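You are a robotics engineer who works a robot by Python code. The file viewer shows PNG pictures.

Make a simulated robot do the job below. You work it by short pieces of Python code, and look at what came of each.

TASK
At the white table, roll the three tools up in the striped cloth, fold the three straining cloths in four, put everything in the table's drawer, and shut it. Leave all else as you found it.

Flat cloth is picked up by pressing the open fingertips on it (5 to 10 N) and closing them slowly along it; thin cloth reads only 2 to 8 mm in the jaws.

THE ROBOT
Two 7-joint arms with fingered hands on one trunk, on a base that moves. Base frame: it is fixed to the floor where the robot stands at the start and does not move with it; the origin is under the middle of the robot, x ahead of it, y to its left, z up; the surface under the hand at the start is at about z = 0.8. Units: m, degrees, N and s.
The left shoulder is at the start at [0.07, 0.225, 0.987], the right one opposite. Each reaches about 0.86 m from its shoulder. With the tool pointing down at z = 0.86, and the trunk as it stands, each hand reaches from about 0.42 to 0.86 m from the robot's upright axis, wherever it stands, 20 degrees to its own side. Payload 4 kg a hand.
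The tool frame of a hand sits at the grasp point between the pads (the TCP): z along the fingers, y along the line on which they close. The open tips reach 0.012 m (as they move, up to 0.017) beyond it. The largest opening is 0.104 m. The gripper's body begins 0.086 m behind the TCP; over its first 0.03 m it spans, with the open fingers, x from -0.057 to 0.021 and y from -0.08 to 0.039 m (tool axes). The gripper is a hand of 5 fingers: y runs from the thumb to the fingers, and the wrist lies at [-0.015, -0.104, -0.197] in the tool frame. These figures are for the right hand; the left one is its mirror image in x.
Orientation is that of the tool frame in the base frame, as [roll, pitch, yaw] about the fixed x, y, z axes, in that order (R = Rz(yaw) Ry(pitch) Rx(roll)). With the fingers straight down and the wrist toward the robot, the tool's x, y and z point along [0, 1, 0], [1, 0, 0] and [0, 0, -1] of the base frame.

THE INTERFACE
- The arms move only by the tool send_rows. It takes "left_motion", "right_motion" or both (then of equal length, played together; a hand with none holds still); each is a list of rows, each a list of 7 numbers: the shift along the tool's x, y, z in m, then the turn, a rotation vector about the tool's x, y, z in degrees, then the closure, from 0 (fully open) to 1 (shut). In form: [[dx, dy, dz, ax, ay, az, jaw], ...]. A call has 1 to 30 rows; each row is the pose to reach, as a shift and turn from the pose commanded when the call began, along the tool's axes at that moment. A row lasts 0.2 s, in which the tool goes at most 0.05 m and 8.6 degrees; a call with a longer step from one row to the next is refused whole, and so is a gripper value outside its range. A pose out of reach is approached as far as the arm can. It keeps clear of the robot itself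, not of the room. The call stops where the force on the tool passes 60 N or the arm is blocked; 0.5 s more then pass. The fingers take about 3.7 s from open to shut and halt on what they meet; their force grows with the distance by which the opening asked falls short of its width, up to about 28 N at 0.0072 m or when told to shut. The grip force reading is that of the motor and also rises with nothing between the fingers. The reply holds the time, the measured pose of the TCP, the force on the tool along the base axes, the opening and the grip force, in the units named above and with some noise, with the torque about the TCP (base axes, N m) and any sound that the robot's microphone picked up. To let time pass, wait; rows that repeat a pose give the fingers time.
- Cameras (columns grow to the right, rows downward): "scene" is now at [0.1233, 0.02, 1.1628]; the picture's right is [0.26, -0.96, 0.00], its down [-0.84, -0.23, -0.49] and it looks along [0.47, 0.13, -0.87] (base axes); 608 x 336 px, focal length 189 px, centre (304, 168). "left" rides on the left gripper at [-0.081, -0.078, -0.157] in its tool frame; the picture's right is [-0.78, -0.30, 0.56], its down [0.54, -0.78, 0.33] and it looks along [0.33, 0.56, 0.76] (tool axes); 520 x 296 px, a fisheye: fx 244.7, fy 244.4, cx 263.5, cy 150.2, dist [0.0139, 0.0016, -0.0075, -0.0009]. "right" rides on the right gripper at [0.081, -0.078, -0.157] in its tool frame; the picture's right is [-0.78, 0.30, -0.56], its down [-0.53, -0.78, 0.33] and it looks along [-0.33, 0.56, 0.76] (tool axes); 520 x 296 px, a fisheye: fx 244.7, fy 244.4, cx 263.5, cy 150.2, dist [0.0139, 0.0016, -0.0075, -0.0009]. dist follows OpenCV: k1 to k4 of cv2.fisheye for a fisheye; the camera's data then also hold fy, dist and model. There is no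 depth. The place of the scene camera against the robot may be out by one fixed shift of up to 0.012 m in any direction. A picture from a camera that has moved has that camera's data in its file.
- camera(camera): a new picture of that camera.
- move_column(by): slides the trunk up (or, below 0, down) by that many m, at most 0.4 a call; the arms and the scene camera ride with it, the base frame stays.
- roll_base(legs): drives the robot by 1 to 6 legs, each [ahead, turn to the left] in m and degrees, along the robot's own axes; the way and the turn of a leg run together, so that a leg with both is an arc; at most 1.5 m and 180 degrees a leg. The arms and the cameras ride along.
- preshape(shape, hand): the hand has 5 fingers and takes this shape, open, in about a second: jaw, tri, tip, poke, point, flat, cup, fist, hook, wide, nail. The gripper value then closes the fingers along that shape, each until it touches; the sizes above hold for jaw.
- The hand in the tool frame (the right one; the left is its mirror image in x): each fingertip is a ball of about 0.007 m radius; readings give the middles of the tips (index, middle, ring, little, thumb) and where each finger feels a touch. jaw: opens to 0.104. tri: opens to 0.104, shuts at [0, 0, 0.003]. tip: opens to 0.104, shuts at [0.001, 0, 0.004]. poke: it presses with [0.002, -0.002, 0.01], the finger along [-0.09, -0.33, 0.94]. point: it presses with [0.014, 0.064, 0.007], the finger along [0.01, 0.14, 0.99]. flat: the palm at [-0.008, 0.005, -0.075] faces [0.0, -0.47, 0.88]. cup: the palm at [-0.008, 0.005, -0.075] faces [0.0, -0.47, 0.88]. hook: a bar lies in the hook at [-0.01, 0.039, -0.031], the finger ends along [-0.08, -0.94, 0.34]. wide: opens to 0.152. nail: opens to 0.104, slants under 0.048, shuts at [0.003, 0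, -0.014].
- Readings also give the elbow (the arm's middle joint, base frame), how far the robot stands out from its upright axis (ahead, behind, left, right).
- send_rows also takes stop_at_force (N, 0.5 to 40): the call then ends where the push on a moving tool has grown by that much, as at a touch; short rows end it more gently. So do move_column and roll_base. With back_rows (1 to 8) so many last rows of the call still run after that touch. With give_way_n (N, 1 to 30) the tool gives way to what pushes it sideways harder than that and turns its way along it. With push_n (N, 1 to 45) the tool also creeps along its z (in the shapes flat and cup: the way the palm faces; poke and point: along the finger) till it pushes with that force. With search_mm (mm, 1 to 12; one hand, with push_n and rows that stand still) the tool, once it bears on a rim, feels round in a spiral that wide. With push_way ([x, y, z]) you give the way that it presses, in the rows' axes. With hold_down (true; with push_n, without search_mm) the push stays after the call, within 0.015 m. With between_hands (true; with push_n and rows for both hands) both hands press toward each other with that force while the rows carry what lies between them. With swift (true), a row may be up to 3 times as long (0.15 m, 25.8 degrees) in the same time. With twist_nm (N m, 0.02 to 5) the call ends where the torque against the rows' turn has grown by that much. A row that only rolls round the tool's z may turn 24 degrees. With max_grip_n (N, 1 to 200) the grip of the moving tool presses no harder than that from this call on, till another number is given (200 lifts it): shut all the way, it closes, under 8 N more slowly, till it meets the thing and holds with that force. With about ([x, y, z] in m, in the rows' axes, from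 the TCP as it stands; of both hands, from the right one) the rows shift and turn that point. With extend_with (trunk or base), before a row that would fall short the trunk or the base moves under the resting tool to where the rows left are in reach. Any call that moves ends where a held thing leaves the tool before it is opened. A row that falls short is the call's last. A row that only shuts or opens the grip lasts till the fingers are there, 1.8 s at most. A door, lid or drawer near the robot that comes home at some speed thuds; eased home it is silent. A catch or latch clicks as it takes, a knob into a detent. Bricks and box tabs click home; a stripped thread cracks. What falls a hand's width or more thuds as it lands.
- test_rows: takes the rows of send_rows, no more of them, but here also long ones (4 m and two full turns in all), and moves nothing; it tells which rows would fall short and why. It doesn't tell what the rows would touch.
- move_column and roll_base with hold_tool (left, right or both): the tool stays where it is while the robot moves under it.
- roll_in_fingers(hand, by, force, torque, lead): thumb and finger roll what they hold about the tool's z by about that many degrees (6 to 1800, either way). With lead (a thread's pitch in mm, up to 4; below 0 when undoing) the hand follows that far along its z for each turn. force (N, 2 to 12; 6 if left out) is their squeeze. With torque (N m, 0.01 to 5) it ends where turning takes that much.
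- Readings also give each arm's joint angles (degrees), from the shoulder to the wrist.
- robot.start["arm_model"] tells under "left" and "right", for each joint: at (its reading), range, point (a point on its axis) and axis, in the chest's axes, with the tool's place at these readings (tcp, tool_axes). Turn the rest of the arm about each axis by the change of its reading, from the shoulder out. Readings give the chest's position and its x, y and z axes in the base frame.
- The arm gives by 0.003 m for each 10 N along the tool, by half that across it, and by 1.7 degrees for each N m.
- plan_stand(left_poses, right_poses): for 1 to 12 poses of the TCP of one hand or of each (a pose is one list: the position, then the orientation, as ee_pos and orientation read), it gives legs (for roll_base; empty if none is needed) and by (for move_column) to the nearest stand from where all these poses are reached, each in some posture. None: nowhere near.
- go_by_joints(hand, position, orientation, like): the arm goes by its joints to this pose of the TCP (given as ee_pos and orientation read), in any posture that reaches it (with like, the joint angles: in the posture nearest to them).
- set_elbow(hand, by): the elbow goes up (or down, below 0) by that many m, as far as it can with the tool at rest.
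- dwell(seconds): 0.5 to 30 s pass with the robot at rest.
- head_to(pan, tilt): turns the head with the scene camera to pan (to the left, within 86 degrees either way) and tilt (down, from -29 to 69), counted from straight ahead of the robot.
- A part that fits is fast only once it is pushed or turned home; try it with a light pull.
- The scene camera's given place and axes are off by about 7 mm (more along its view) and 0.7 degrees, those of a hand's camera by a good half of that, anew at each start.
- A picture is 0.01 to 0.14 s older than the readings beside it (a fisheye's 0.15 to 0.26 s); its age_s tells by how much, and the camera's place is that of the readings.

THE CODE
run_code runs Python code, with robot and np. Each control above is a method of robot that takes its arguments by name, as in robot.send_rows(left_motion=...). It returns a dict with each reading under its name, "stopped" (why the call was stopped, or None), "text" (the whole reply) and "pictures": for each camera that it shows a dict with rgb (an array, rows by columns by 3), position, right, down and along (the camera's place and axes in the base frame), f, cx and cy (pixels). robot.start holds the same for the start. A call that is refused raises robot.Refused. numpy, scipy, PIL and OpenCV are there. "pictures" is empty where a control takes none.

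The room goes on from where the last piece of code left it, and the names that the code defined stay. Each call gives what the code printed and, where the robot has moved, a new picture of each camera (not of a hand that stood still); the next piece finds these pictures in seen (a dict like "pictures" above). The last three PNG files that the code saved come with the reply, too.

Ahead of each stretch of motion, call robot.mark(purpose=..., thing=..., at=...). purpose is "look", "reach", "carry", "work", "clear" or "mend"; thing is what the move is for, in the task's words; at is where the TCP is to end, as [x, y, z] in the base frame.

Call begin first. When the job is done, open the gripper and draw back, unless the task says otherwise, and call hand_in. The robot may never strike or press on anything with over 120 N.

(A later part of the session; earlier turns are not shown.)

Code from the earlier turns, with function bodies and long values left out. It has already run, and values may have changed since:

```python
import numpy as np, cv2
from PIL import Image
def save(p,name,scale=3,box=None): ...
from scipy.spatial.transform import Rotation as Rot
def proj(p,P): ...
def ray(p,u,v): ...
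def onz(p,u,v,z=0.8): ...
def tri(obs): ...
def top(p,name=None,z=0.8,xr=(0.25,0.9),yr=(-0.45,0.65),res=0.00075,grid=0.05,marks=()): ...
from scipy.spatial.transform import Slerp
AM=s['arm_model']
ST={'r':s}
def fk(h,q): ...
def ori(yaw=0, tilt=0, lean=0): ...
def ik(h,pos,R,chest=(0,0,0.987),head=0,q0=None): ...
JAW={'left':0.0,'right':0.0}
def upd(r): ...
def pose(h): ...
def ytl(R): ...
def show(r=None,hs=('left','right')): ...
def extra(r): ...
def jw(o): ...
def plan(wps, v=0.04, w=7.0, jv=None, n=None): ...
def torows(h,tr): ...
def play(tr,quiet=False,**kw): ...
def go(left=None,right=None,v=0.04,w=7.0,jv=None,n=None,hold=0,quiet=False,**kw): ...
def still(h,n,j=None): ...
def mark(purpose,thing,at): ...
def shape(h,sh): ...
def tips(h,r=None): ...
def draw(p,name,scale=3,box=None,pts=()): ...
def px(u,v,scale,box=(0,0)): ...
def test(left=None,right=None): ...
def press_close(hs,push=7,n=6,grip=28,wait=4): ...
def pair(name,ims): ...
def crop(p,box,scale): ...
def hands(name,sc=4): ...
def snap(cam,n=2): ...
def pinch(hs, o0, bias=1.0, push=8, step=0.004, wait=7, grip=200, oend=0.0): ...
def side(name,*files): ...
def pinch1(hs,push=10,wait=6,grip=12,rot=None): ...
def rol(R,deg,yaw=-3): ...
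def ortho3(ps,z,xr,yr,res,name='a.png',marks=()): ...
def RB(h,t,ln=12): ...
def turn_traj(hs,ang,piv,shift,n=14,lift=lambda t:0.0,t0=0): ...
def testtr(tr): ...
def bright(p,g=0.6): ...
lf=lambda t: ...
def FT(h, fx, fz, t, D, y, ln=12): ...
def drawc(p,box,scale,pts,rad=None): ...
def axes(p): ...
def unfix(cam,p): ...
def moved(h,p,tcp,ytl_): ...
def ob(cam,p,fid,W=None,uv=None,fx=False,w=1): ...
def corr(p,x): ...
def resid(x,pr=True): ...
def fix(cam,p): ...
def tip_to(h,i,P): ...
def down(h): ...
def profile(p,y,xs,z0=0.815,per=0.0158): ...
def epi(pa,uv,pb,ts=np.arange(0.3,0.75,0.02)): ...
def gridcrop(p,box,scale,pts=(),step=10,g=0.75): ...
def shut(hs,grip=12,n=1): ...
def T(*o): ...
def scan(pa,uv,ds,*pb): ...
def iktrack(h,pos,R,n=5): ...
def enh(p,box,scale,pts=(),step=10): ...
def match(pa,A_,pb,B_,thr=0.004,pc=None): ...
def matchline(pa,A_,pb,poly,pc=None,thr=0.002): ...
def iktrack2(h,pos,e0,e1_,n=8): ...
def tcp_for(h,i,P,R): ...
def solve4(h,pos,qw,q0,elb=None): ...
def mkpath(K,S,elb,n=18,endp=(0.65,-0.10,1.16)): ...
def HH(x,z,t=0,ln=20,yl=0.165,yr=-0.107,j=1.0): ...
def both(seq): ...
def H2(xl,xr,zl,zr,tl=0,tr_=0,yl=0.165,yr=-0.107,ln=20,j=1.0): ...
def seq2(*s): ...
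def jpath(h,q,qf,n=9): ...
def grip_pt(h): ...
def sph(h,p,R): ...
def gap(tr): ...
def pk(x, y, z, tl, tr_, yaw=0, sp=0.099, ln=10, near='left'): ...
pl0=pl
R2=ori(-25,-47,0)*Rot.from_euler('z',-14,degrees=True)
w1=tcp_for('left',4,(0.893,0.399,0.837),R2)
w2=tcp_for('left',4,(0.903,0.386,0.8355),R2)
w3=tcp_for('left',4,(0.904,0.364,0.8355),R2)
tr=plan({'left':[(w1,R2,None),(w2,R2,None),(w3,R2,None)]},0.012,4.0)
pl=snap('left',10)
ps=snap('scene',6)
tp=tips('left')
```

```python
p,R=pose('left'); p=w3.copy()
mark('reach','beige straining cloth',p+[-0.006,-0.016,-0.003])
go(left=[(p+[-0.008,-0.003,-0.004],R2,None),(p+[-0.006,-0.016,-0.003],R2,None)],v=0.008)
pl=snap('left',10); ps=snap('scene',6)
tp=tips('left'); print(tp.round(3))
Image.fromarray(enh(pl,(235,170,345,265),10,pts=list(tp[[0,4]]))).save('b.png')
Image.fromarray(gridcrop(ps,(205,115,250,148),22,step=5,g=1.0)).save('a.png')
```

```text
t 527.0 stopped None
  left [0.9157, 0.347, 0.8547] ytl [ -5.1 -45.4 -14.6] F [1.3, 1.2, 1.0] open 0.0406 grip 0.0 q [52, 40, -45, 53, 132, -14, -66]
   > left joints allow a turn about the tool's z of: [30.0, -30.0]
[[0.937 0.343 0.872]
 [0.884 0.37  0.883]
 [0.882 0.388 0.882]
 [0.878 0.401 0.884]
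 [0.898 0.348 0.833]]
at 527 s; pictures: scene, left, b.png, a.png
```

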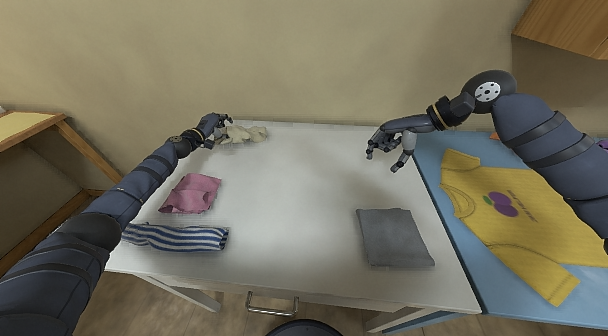

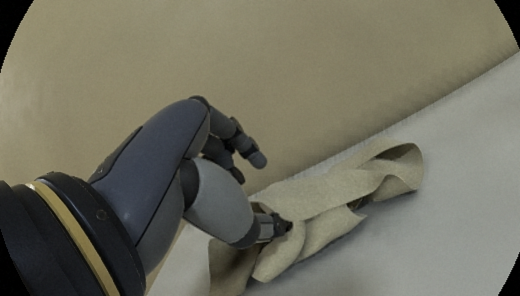

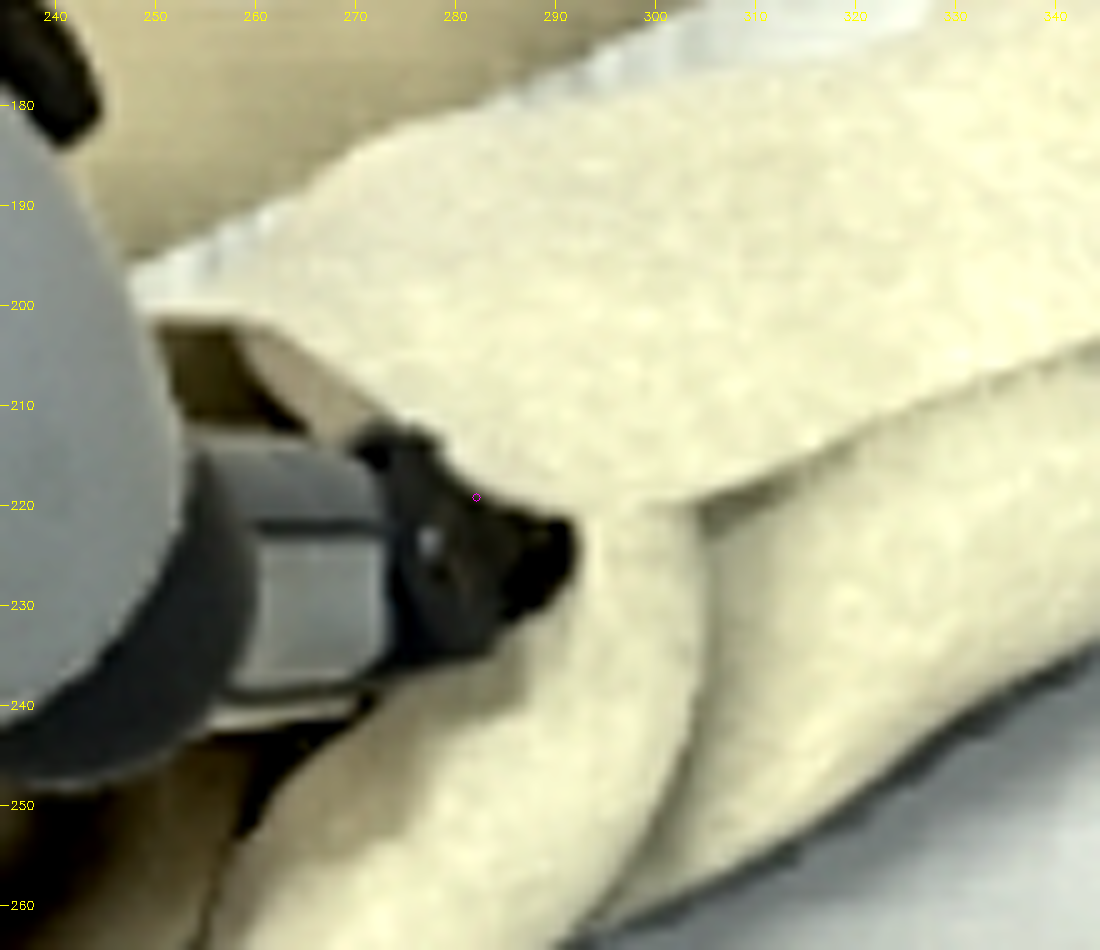

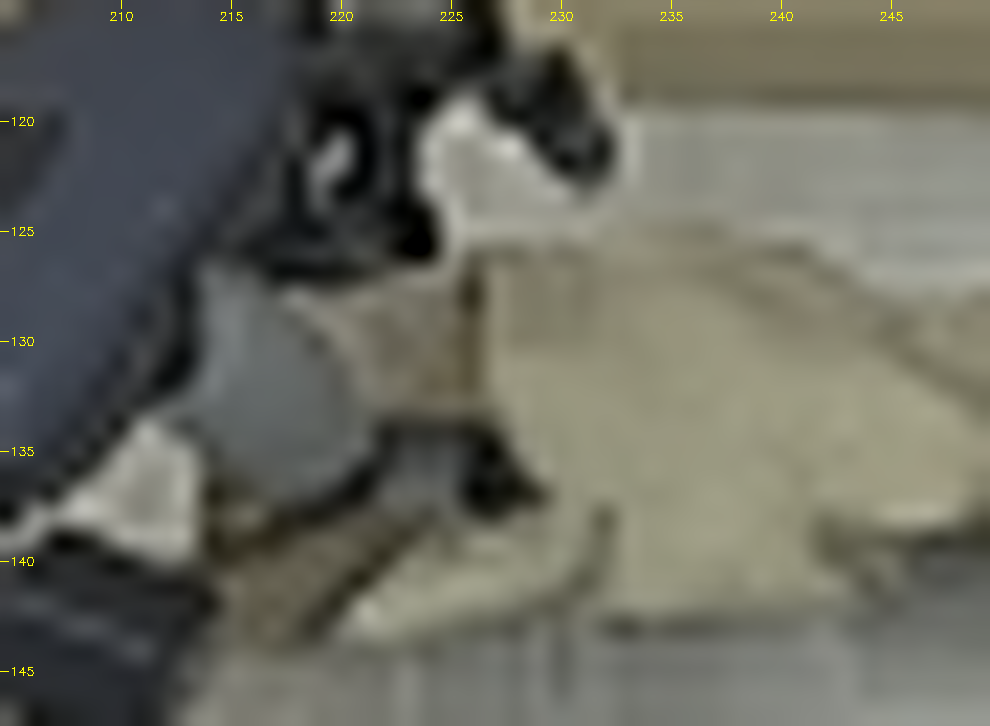

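```python
th=tips('left')[4]
R3=R2*Rot.from_euler('z',10,degrees=True)
c=th+R3.apply([0,0.024,-0.003])+[0.003,-0.002,0.0]
go(left=[(c,R3,jw(0.03))],v=0.008,w=5,quiet=True,max_grip_n=12)
shut(['left'],12,2)
JAW['left']=1.0
pl=snap('left',10); ps=snap('scene',6)
tp=tips('left'); print(tp.round(3))
Image.fromarray(enh(pl,(225,150,345,255),9,pts=list(tp[[0,4]]))).save('b.png')
Image.fromarray(gridcrop(ps,(205,115,250,148),22,step=5,g=1.0)).save('a.png')
```

```text
t 530.6 stopped None
  left [0.9145, 0.3416, 0.8518] ytl [-19.1 -46.9  -4. ] F [0.9, -0.2, 0.7] open 0.0 grip 12.0 q [52, 37, -39, 49, 131, -24, -79]
   > left joints allow a turn about the tool's z of: [30.0, -40.0]
left [-0.002  0.004  0.004] [ 0.    -0.009  0.004] 0.0135
[[0.919 0.337 0.853]
 [0.878 0.368 0.887]
 [0.877 0.385 0.888]
 [0.877 0.397 0.89 ]
 [0.911 0.343 0.843]]
at 531 s; pictures: scene, left, b.png, a.png
```

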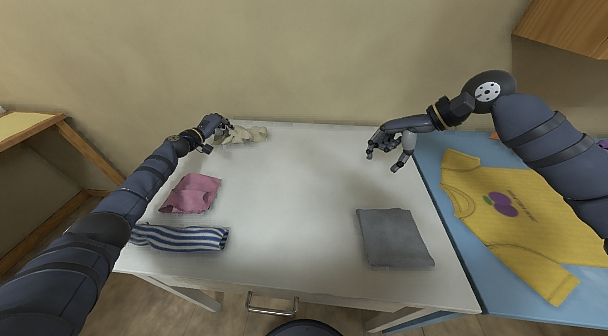

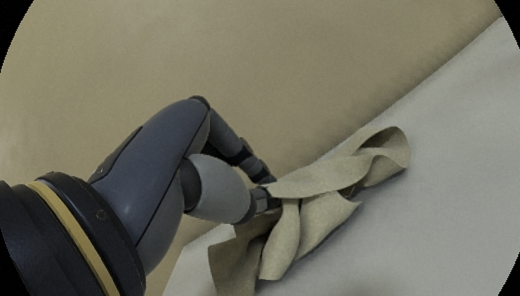

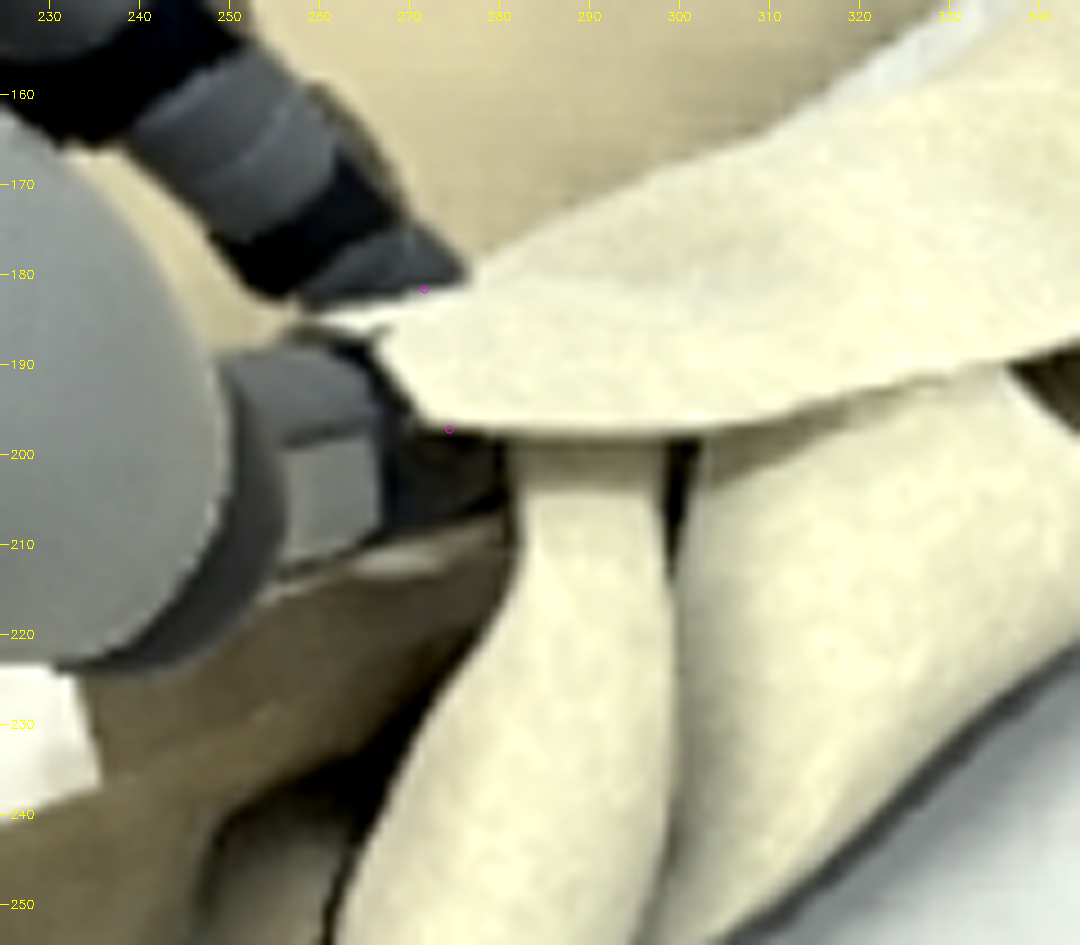

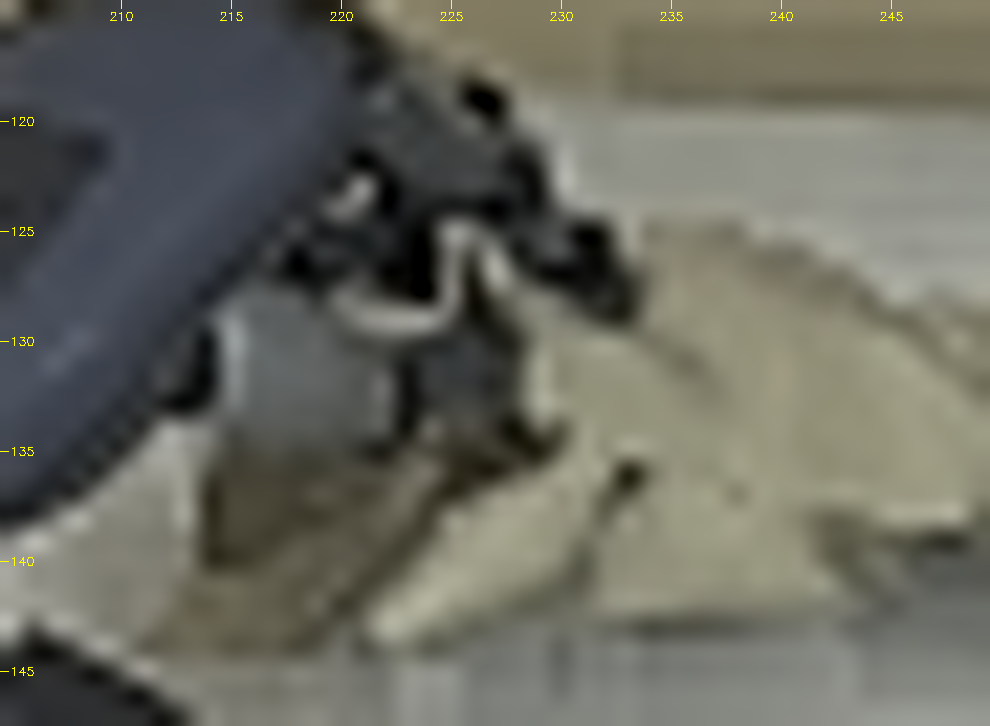

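```python
print(AM['left']['range'])
for P in [(0.68,0.12,1.27),(0.64,0.14,1.26)]:
  for o in [(-20,0,24),(-20,-20,24),(-40,0,24),(-40,-20,24),(-20,-35,10),(0,-20,24),(-60,0,24),(-90,0,24)]:
    print(P,o,iktrack('left',P,ori(*o),n=8))
```

```text
[[-66.0, 170.0], [-23.0, 147.0], [-147.0, 147.0], [2.0, 144.0], [-164.0, 164.0], [-115.0, 115.0], [-172.0, 172.0]]
(0.68, 0.12, 1.27) (-20, 0, 24) (array([ 117.,   16.,  -59.,   73.,   62., -114.,   17.]), np.float64(0.0), np.float64(0.0), array([0.47, 0.3 , 1.24]))
(0.68, 0.12, 1.27) (-20, -20, 24) (array([ 105.,   20.,  -46.,   94.,   45., -112.,   23.]), np.float64(0.0), np.float64(0.0), array([0.49, 0.33, 1.18]))
(0.68, 0.12, 1.27) (-40, 0, 24) (array([123.,  25., -70.,  76.,  83., -97.,   4.]), np.float64(0.0), np.float64(0.0), array([0.44, 0.35, 1.26]))
(0.68, 0.12, 1.27) (-40, -20, 24) (array([110.,  33., -54.,  96.,  68., -90.,  15.]), np.float64(0.0), np.float64(0.0), array([0.46, 0.39, 1.2 ]))
(0.68, 0.12, 1.27) (-20, -35, 10) (array([ 97.,  29., -40., 107.,  47., -97.,  34.]), np.float64(0.0), np.float64(0.0), array([0.48, 0.38, 1.14]))
(0.68, 0.12, 1.27) (0, -20, 24) (array([ 120.,   19.,  -70.,   87.,   52., -114.,   44.]), np.float64(0.0), np.float64(0.0), array([0.46, 0.32, 1.25]))
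(0.68, 0.12, 1.27) (-60, 0, 24) (array([124.,  30., -73.,  75.,  97., -88., -15.]), np.float64(0.0), np.float64(0.0), array([0.43, 0.37, 1.26]))
(0.68, 0.12, 1.27) (-90, 0, 24) (array([119.,  29., -66.,  65., 112., -92., -48.]), np.float64(0.0), np.float64(0.0), array([0.45, 0.37, 1.24]))
(0.64, 0.14, 1.26) (-20, 0, 24) (array([ 120.,   24.,  -64.,   85.,   72., -114.,   24.]), np.float64(0.0), np.float64(0.0), array([0.45, 0.34, 1.25]))
(0.64, 0.14, 1.26) (-20, -20, 24) (array([ 107.,   27.,  -48.,  104.,   53., -114.,   29.]), np.float64(0.0), np.float64(0.0), array([0.47, 0.36, 1.19]))
(0.64, 0.14, 1.26) (-40, 0, 24) (array([ 122.,   31.,  -67.,   87.,   85., -101.,    9.]), np.float64(0.0), np.float64(0.0), array([0.43, 0.38, 1.25]))
(0.64, 0.14, 1.26) (-40, -20, 24) (array([109.,  38., -51., 105.,  71., -94.,  18.]), np.float64(0.0), np.float64(0.0), array([0.44, 0.42, 1.19]))
(0.64, 0.14, 1.26) (-20, -35, 10) (array([ 165.,   43., -126.,  115.,   81.,  -48.,   61.]), np.float64(0.0), np.float64(0.0), array([0.26, 0.44, 1.33]))
(0.64, 0.14, 1.26) (0, -20, 24) (array([ 126.,   26.,  -75.,   98.,   62., -114.,   51.]), np.float64(0.0), np.float64(0.0), array([0.43, 0.35, 1.27]))
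(0.64, 0.14, 1.26) (-60, 0, 24) (array([124.,  36., -70.,  86.,  98., -90., -10.]), np.float64(0.0), np.float64(0.0), array([0.42, 0.41, 1.25]))
(0.64, 0.14, 1.26) (-90, 0, 24) (array([117.,  36., -63.,  77., 113., -92., -42.]), np.float64(0.0), np.float64(0.0), array([0.43, 0.41, 1.22]))
at 531 s; pictures: none, as the robot has not moved
```

```python
mark('work','beige straining cloth',(0.68,0.12,1.27))
tr=plan({'left':[((0.895,0.325,0.95),ori(-20,-44,0),1.0),((0.83,0.24,1.13),ori(-28,-32,10),1.0),((0.68,0.12,1.27),ori(-40,-15,24),1.0)]},0.028,6.0)
testtr(tr)
play(tr)
mark('look','beige straining cloth',(0.68,0.12,1.27))
upd(robot.head_to(pan=8,tilt=30))
ps=snap('scene',6); pl=snap('left',4); pr=snap('right',4)
save(ps,'a.png',2); save(pl,'b.png',2); save(pr,'c.png',2)
```

```text
every row is in reach
t 535.9 stopped None
  left [0.681, 0.1212, 1.2709] ytl [-40.1 -14.9  23.7] F [2.1, 0.7, 1.2] open 0.0 grip 12.3 q [151, 34, -113, 91, 104, -59, 13]
   > left joints allow a turn about the tool's z of: [90.0, -150.0]
at 538 s; pictures: scene, left, a.png, b.png, c.png
```

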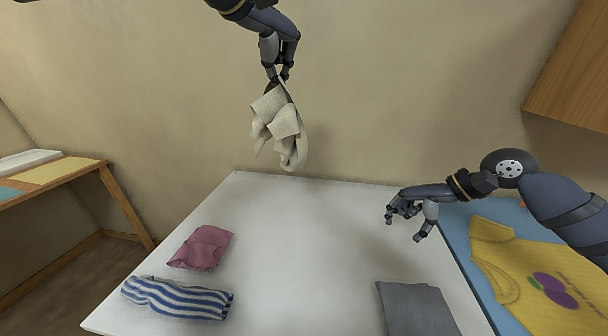

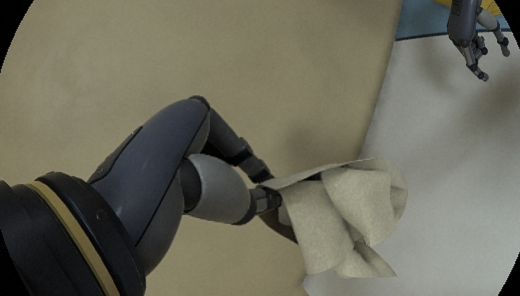

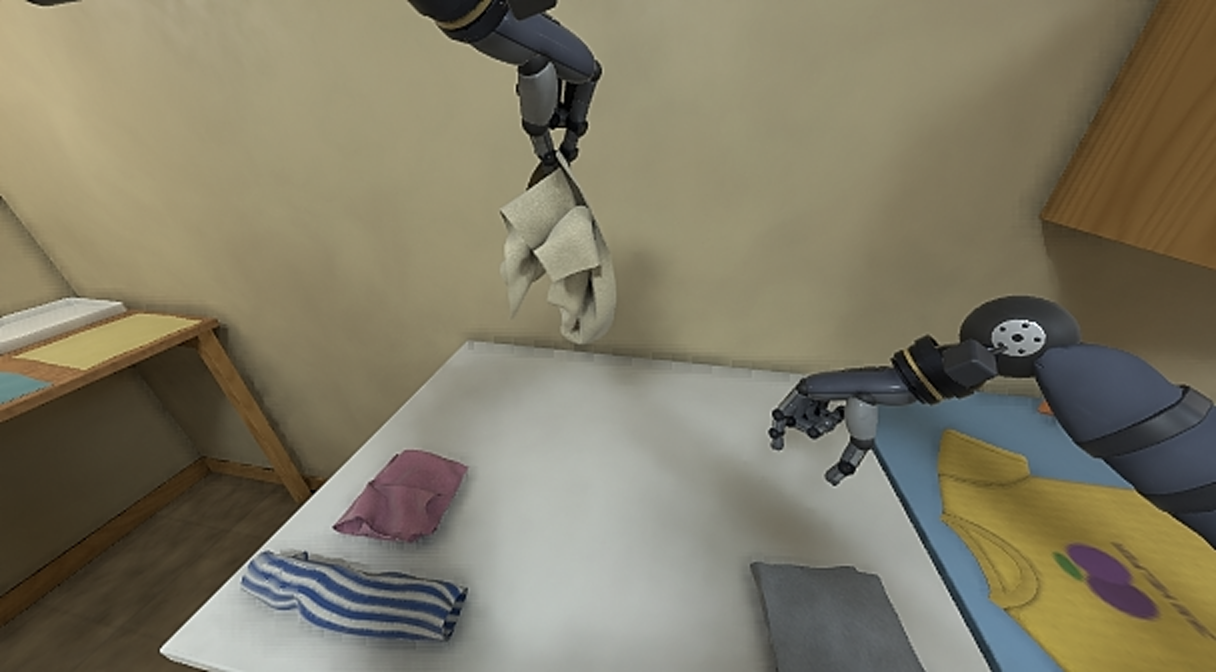

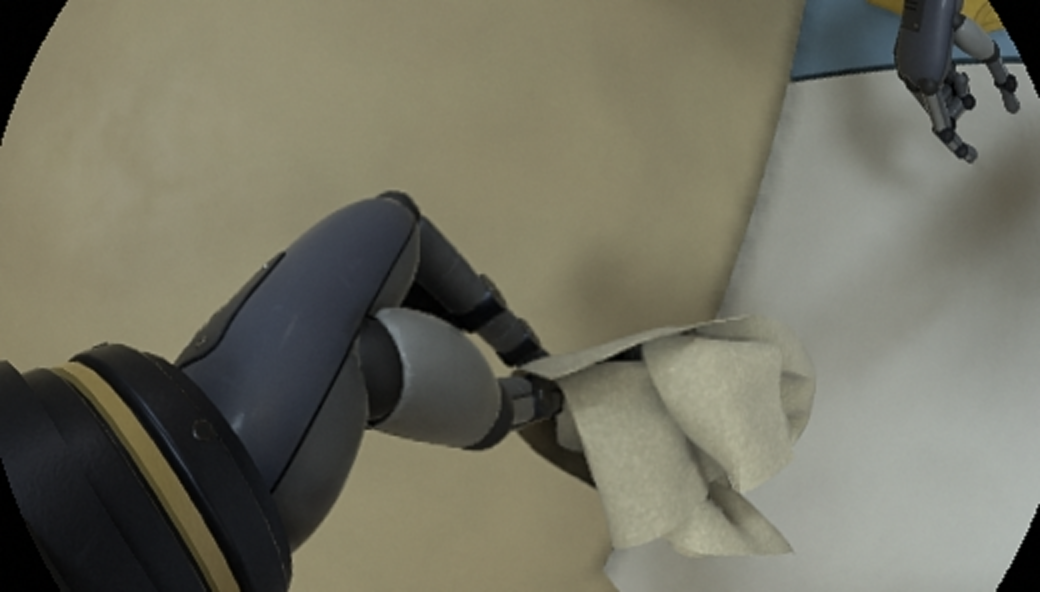

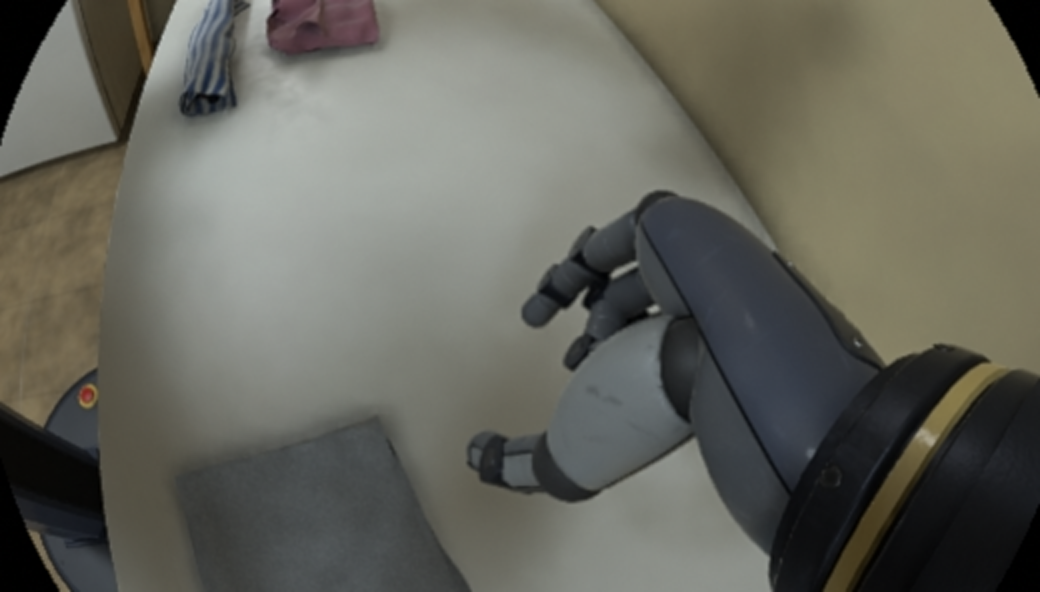

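```python
ps=snap('scene',10); pl=snap('left',10)
G=grip_pt('left'); print(G)
Image.fromarray(enh(ps,(235,60,325,185),9)).save('a.png')
Image.fromarray(enh(pl,(245,145,420,290),7)).save('b.png')
T((ps,256.5,158),(pl,396,275)); T((ps,250.5,104),(pl,307,274)); T((ps,281,141),(pl,370,246)); T((ps,299,132),(pl,394,220))
```

```text
[0.683 0.122 1.267]
[0.621 0.168 1.13 ] [0.001 0.001] dist 0.157
[0.631 0.169 1.24 ] [0.001 0.001] dist 0.075
[0.647 0.133 1.163] [0.015 0.015] dist 0.111
[0.614 0.092 1.195] [0.02 0.02] dist 0.104
at 538 s; pictures: a.png, b.png
```

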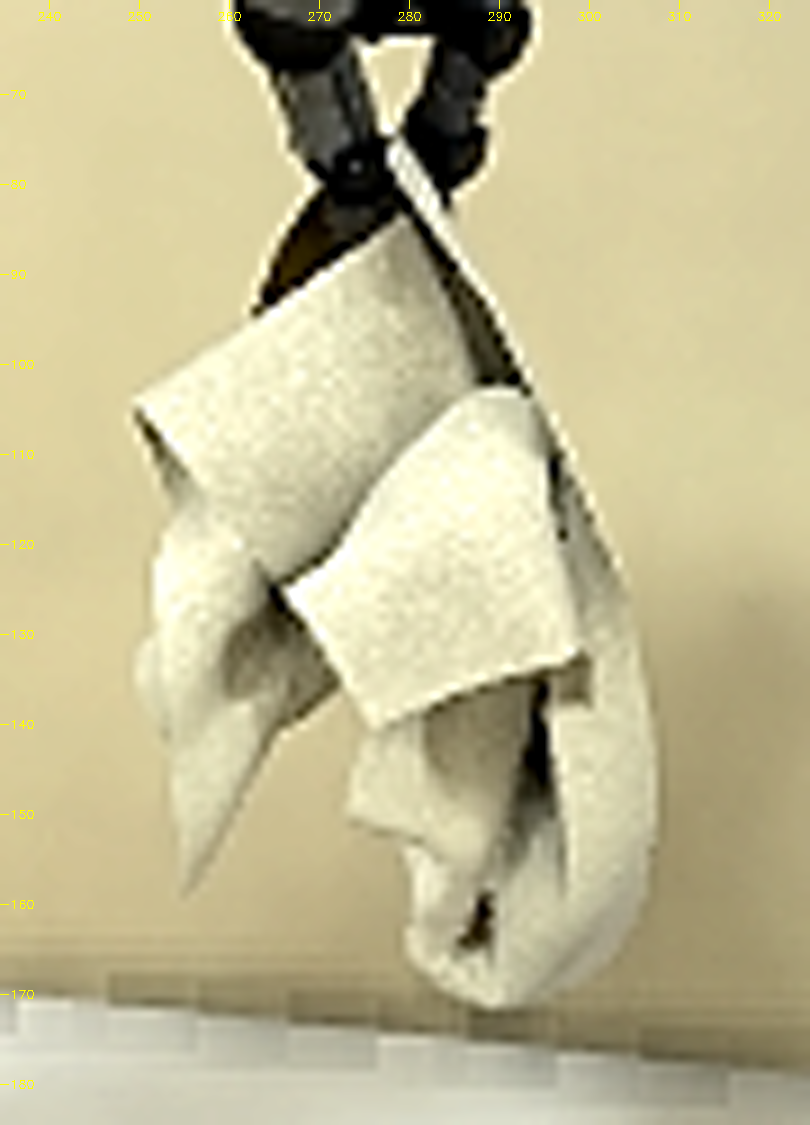

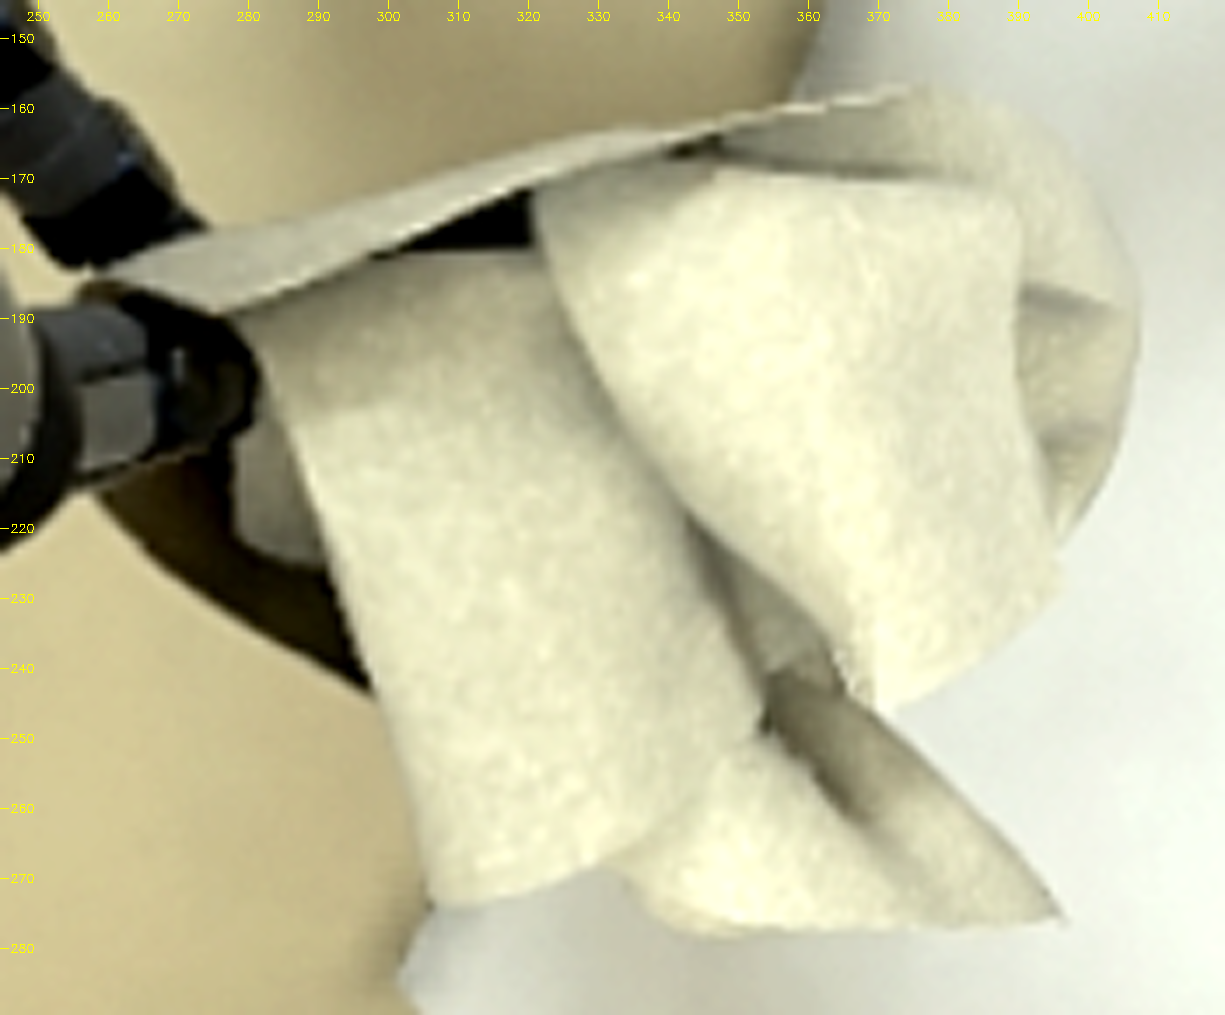

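```python
C=T((ps,276,140),(pl,396,228)); C1=T((ps,266,125),(pl,370,246)); C2=T((ps,299,132),(pl,389,175)); C3=T((ps,287,103),(pl,321,174))
a=(C1-C)/np.linalg.norm(C1-C); b=(C2-C)/np.linalg.norm(C2-C); print(a,b,np.degrees(np.arccos(a@b)),np.cross(a,b),np.linalg.norm(C1-C),np.linalg.norm(C2-C))
print('D hems')
D=T((ps,255.5,159),(pl,397,276))
matchline(ps,[(254,150),(253,142)],pl,[(397,276),(370,277),(345,278),(332,267)],thr=0.002)
matchline(ps,[(260,150),(265,142),(272,136)],pl,[(397,276),(383,259),(370,246),(360,236)],thr=0.003)
print('ret', ST['r']['left_elbow'],ST['r']['chest position'])
for P in [(0.64,0.12,1.10),(0.66,0.10,1.05)]: print(proj(ps,P),proj(pl,P))
for uv in [(273,149),(290,171),(280,163),(307,150)]:
    print(uv,[ (x,proj(pl,ps['position']+ray(ps,*uv)*(x-ps['position'][0])/ray(ps,*uv)[0]).round().tolist()) for x in (0.62,0.65,0.68,0.71)])
```

```text
[0.619 0.119 1.175] [0. 0.] dist 0.112
[0.616 0.136 1.206] [0. 0.] dist 0.092
[0.639 0.078 1.186] [0.002 0.002] dist 0.102
[0.66  0.1   1.239] [0.003 0.003] dist 0.042
[-0.101  0.459  0.883] [ 0.423 -0.875  0.235] 103.69901476963078 [ 0.88   0.397 -0.106] 0.034992112530762016 0.04728855207077142
D hems
[0.621 0.17  1.128] [0.001 0.001] dist 0.16
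(254, 150)
     [384.2 276.5] [0.624, 0.171, 1.148] 0.0 d 0.142 
(253, 142)
     [371.4 276.9] [0.627, 0.172, 1.165] 0.0 d 0.127 
     [332. 267.] [0.707, 0.209, 1.13] 0.0003 d 0.165 
(260, 150)
     [387.4 264.4] [0.627, 0.159, 1.147] 0.0001 d 0.138 
(265, 142)
     [374.8 250.8] [0.639, 0.15, 1.161] 0.0001 d 0.119 
(272, 136)
     [360. 236.] [0.659, 0.142, 1.167] 0.0018 d 0.105 
ret [0.335, 0.395, 1.331] [0.1207, 0.0, 1.0864]
[280.802 167.401] [415.389 226.013]
[291.867 181.372] [425.706 208.788]
(273, 149) [(0.62, [403.0, 238.0]), (0.65, [384.0, 235.0]), (0.68, [368.0, 233.0]), (0.71, [356.0, 232.0])]
(290, 171) [(0.62, [437.0, 209.0]), (0.65, [420.0, 209.0]), (0.68, [406.0, 208.0]), (0.71, [394.0, 208.0])]
(280, 163) [(0.62, [423.0, 227.0]), (0.65, [405.0, 226.0]), (0.68, [390.0, 225.0]), (0.71, [378.0, 223.0])]
(307, 150) [(0.62, [429.0, 163.0]), (0.65, [409.0, 164.0]), (0.68, [393.0, 165.0]), (0.71, [380.0, 166.0])]
at 538 s; pictures: none, as the robot has not moved
```

```python
def RfromYZ(y,z):
    y=np.array(y,float); y/=np.linalg.norm(y); z=np.array(z,float); z=z-y*(z@y); z/=np.linalg.norm(z)
    return Rot.from_matrix(np.c_[np.cross(y,z),y,z])
n=np.cross(a,b); n/=np.linalg.norm(n); dg=(a+b)/np.linalg.norm(a+b); print(n,dg)
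ch=np.array(ST['r']['chest position'])
def chain(h,poses,q=None,n=5,verbose=True):
    q=np.array(ST['r'][h+'_joint angles'],float) if q is None else q; p0,Ra=pose(h)
    for P,R in poses:
        sl=Slerp([0,1],Rot.concatenate([Ra,R]))
        for f in np.arange(1,n+1)/n:
            q,e1,e2,pts=ik(h,p0+(np.array(P)-p0)*f,sl(f),chest=ch,q0=q)
        if verbose: print(np.round(P,3),ytl(R).round(),q.round(),round(e1,1),round(e2,1),'elbow',pts[3].round(2),'wrist',pts[5].round(2))
        p0,Ra=np.array(P,float),R
    return q
for up,dy in ((0,0),(0.08,-0.05),(0.08,-0.10)):
    P=C+0.018*dg+[0,dy,up]
    Rg=RfromYZ(n+[0,0,-0.15],(0.1,0.05,1))
    print('up',up,dy)
    chain('right',[((0.62,-0.10,1.02+up/2),ori(40,0,90)),(P-Rg.apply([0,0,0.06]),Rg),(P,Rg)])
    test(right=[((0.62,-0.10,1.02+up/2),ori(40,0,90)),(P-Rg.apply([0,0,0.06]),Rg),(P,Rg)])
```

```text
[ 0.906  0.409 -0.109] [ 0.261 -0.337  0.905]
up 0 0
[ 0.62 -0.1   1.02] [40.  0. 90.] [ 50.  43. -41.  87. 143. -67.  16.] 0.0 0.0 elbow [ 0.39 -0.44  0.94] wrist [ 0.67 -0.32  1.01]
[0.61  0.107 1.133] [ 24.  15. 180.] [ 21. -11. -48. 107.  91.  24.  80.] 0.0 0.0 elbow [ 0.32 -0.15  0.79] wrist [0.47 0.06 0.97]
[0.624 0.113 1.191] [ 24.  15. 180.] [ 29. -14. -46. 107. 111.  26.  62.] 0.0 0.0 elbow [ 0.36 -0.13  0.82] wrist [0.48 0.06 1.03]
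  right hand would fall short: row 2, 3 (row 2: the arm would meet the robot's body; short by 0.039 m and 16.0 degrees; another posture of the arm reaches the last pose; with extend_with the robot looks for a place from which the rows are in reach)
up 0.08 -0.05
[ 0.62 -0.1   1.06] [40.  0. 90.] [ 54.  44. -41.  88. 144. -66.  21.] 0.0 0.0 elbow [ 0.4  -0.44  0.95] wrist [ 0.67 -0.32  1.05]
[0.61  0.057 1.213] [ 24.  15. 180.] [ 22. -17. -37. 118. 141.  21.  27.] 0.0 0.0 elbow [ 0.32 -0.12  0.8 ] wrist [0.47 0.01 1.05]
[0.624 0.063 1.271] [ 24.  15. 180.] [ 34. -19. -36. 115. 147.  29.  25.] 0.0 0.0 elbow [ 0.38 -0.11  0.84] wrist [0.48 0.01 1.11]
  every row is in reach
up 0.08 -0.1
[ 0.62 -0.1   1.06] [40.  0. 90.] [ 54.  44. -41.  88. 144. -66.  21.] 0.0 0.0 elbow [ 0.4  -0.44  0.95] wrist [ 0.67 -0.32  1.05]
[0.61  0.007 1.213] [ 24.  15. 180.] [ 24.  -8. -34. 125. 149.  24.  29.] 0.0 0.0 elbow [ 0.34 -0.17  0.8 ] wrist [ 0.47 -0.04  1.05]
[0.624 0.013 1.271] [ 24.  15. 180.] [ 36.  -9. -33. 122. 154.  33.  27.] 0.0 0.0 elbow [ 0.4  -0.16  0.84] wrist [ 0.48 -0.04  1.11]
  every row is in reach
at 538 s; pictures: scene
```

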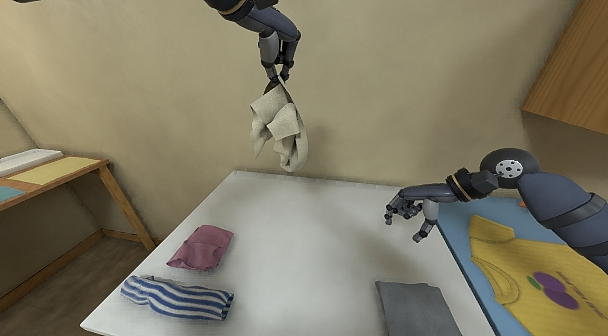

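```python
for zt in [(-0.08,0.42,0.9),(-0.1,0.55,0.83)]:
  for up,dy in ((0,0),(0.03,-0.06)):
    P=C+0.018*dg+[0,dy,up]
    Rg=RfromYZ(n,zt); print('up',up,dy,np.degrees(np.arccos(Rg.apply([0,0,1])@dg)))
    L=[((0.62,-0.10,1.02+up/2),ori(40,0,90)),(P-Rg.apply([0,0,0.05])-[0,0,0.02],Rg),(P,Rg)]
    chain('right',L); test(right=L)
```

```text
up 0 0 49.122685567894486
[ 0.62 -0.1   1.02] [40.  0. 90.] [ 50.  43. -41.  87. 143. -67.  16.] 0.0 0.0 elbow [ 0.39 -0.44  0.94] wrist [ 0.67 -0.32  1.01]
[0.628 0.092 1.126] [ 24.   6. 155.] [ 24.  -3. -36. 103. 151.  -9.  15.] 0.0 0.0 elbow [ 0.34 -0.2   0.79] wrist [ 0.54 -0.02  0.95]
[0.624 0.113 1.191] [ 24.   6. 155.] [ 34.  -4. -39. 105. 153.   2.  17.] 0.0 0.0 elbow [ 0.39 -0.19  0.82] wrist [ 0.54 -0.    1.02]
  every row is in reach
up 0.03 -0.06 49.122685567894486
[ 0.62  -0.1    1.035] [40.  0. 90.] [ 51.  44. -41.  88. 143. -66.  18.] 0.0 0.0 elbow [ 0.39 -0.44  0.94] wrist [ 0.67 -0.32  1.02]
[0.628 0.032 1.156] [ 24.   6. 155.] [ 28.   8. -34. 111. 154.  -4.  22.] 0.0 0.0 elbow [ 0.36 -0.26  0.8 ] wrist [ 0.54 -0.08  0.98]
[0.624 0.053 1.221] [ 24.   6. 155.] [ 39.   7. -38. 113. 157.   8.  24.] 0.0 0.0 elbow [ 0.41 -0.25  0.84] wrist [ 0.54 -0.06  1.05]
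  every row is in reach
up 0 0 57.32211105282443
[ 0.62 -0.1   1.02] [40.  0. 90.] [ 50.  43. -41.  87. 143. -67.  16.] 0.0 0.0 elbow [ 0.39 -0.44  0.94] wrist [ 0.67 -0.32  1.01]
[0.631 0.087 1.129] [ 24.   6. 147.] [ 31.   6. -39. 104. 150.  -8.  21.] 0.0 0.0 elbow [ 0.37 -0.25  0.81] wrist [ 0.56 -0.05  0.97]
[0.624 0.113 1.191] [ 24.   6. 147.] [ 41.   5. -44. 106. 152.   4.  23.] 0.0 0.0 elbow [ 0.42 -0.24  0.85] wrist [ 0.55 -0.02  1.03]
  every row is in reach
up 0.03 -0.06 57.32211105282443
[ 0.62  -0.1    1.035] [40.  0. 90.] [ 51.  44. -41.  88. 143. -66.  18.] 0.0 0.0 elbow [ 0.39 -0.44  0.94] wrist [ 0.67 -0.32  1.02]
[0.631 0.027 1.159] [ 24.   6. 147.] [ 34.  17. -37. 111. 154.  -5.  27.] 0.0 0.0 elbow [ 0.38 -0.31  0.83] wrist [ 0.56 -0.11  1.  ]
[0.624 0.053 1.221] [ 24.   6. 147.] [ 46.  16. -43. 113. 157.   7.  30.] 0.0 0.0 elbow [ 0.43 -0.3   0.87] wrist [ 0.55 -0.08  1.06]
  every row is in reach
at 538 s; pictures: scene
```

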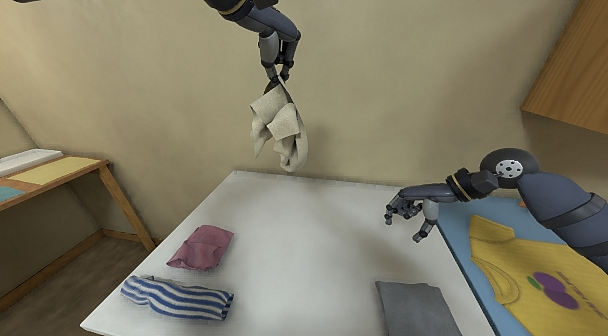

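```python
mark('reach','beige straining cloth',C+0.018*dg+[0,0,0.13])
g0=grip_pt('left')
upd(robot.move_column(by=0.13)); show()
dz=grip_pt('left')-g0; print(dz)
ch=np.array(ST['r']['chest position'])
Rg=RfromYZ(n+[0,0,-0.13],(-0.05,0.36,0.93)); print(ytl(Rg))
P=C+dz+0.018*dg
pre=P-Rg.apply([0,0,0.04])-[0,0,0.02]
tr=plan({'right':[((0.615,-0.06,1.17),ori(36,3,90),jw(0.045)),(pre,Rg,jw(0.036))]},0.03,7.0)
testtr(tr); play(tr); print(ST['r']['right_elbow'])
ps=snap('scene',8); pl=snap('left',6); pr=snap('right',8)
tp=tips('right')
Image.fromarray(enh(ps,(235,60,335,200),8,pts=list(tp[[0,4]]))).save('a.png')
Image.fromarray(enh(pl,(245,145,450,290),6,pts=list(tp[[0,4]]))).save('b.png')
save(pr,'c.png',2)
```

```text
t 539.9 stopped None
  left [0.6808, 0.121, 1.3998] ytl [-40.  -14.9  23.6] F [-1.2, 1.6, -2.3] open 0.0 grip 12.1 q [151, 34, -113, 91, 104, -59, 13]
  right [0.6303, -0.1704, 1.0891] ytl [49.9  0.  19.6] F [1.4, 0.6, 1.1] open 0.0498 grip 0.1 q [70, 53, -53, 100, 102, -77, 0]
[-0.     0.     0.129]
[ 24.295  13.534 159.41 ]
  every row is in reach
t 545.5 stopped None
  right [0.623, 0.097, 1.2654] ytl [ 24.3  13.7 159.7] F [-3.3, 0.4, 0.2] open 0.038 grip 0.0 q [26, -1, -41, 110, 136, 6, 35]
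   > right joints allow a turn about the tool's z of: [160.0, 0.0]
[0.348, -0.207, 0.926]
at 546 s; pictures: scene, right, left, a.png, b.png, c.png
```

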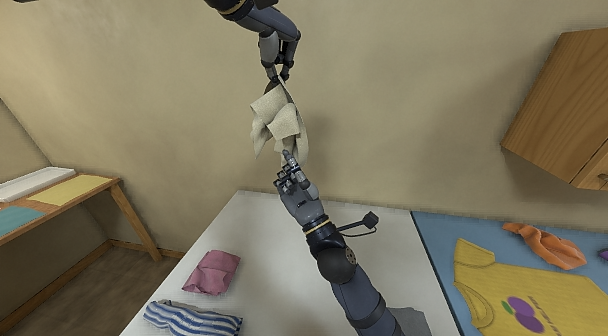

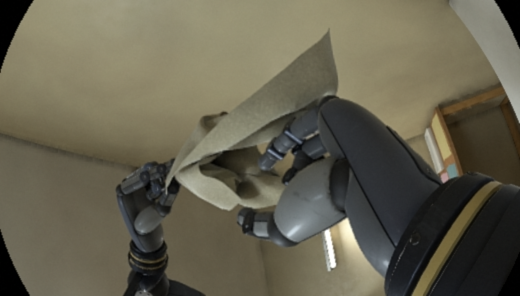

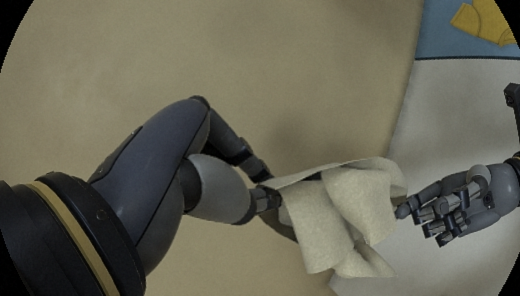

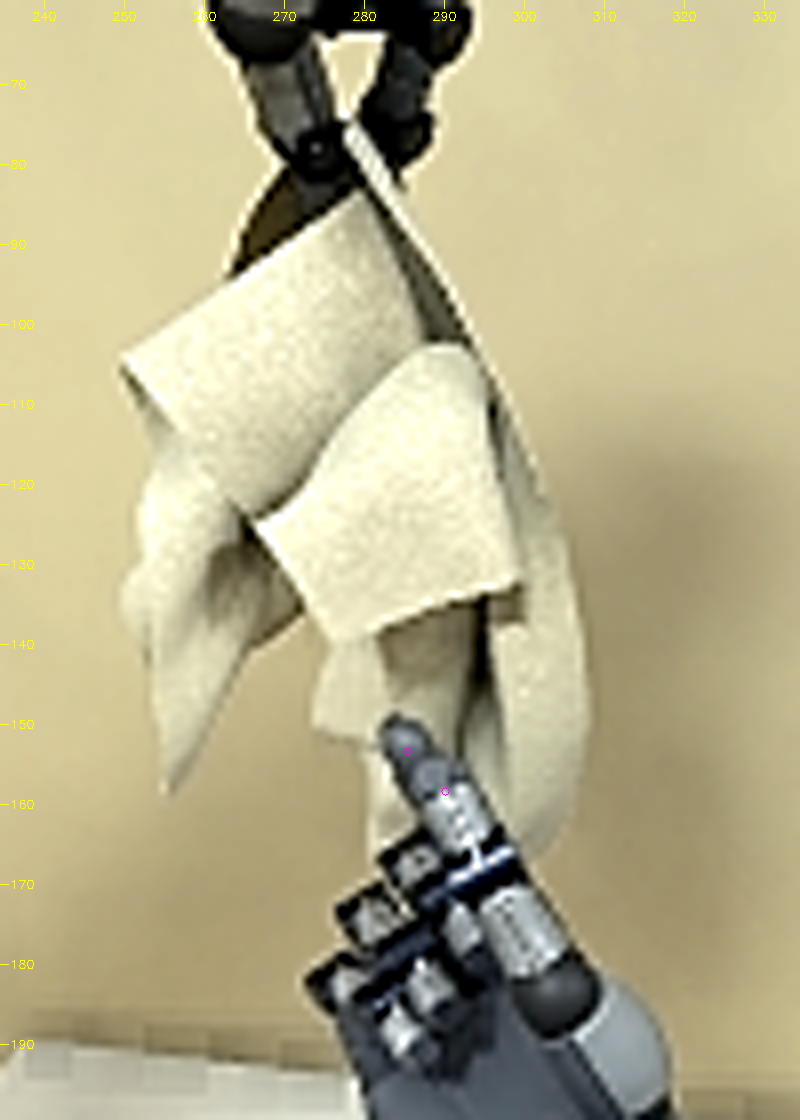

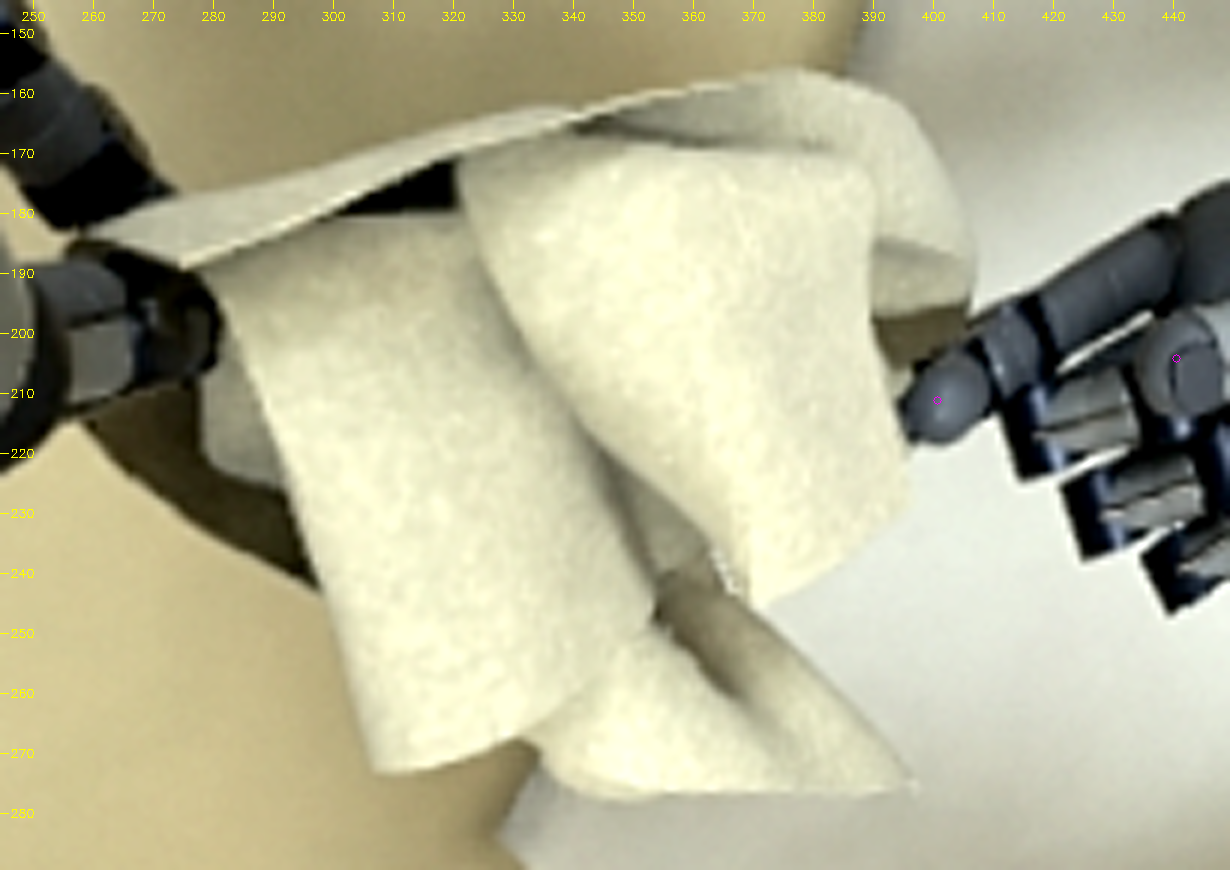

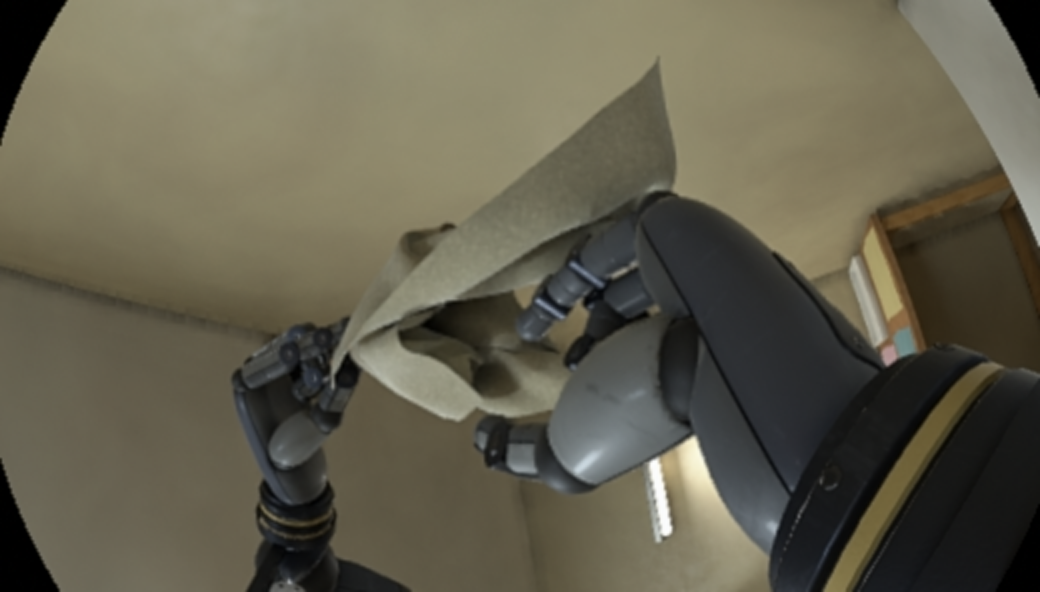

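```python
G=grip_pt('left')
Cn=T((ps,276,140),(pl,396,228)); C1n=T((ps,266,125),(pl,370,246)); C2n=T((ps,299,132),(pl,389,175))
print(proj(pr,[Cn,C1n,C2n]))
Image.fromarray(enh(pr,(160,110,320,250),7,pts=[Cn,C1n,C2n,tp[0],tp[4]])).save('a.png')
```

```text
[0.619 0.119 1.304] [0. 0.] dist 0.112
[0.615 0.136 1.335] [0. 0.] dist 0.092
[0.639 0.078 1.315] [0.002 0.002] dist 0.102
[[239.783 202.381]
 [226.523 212.205]
 [198.701 177.915]]
at 546 s; pictures: a.png
```

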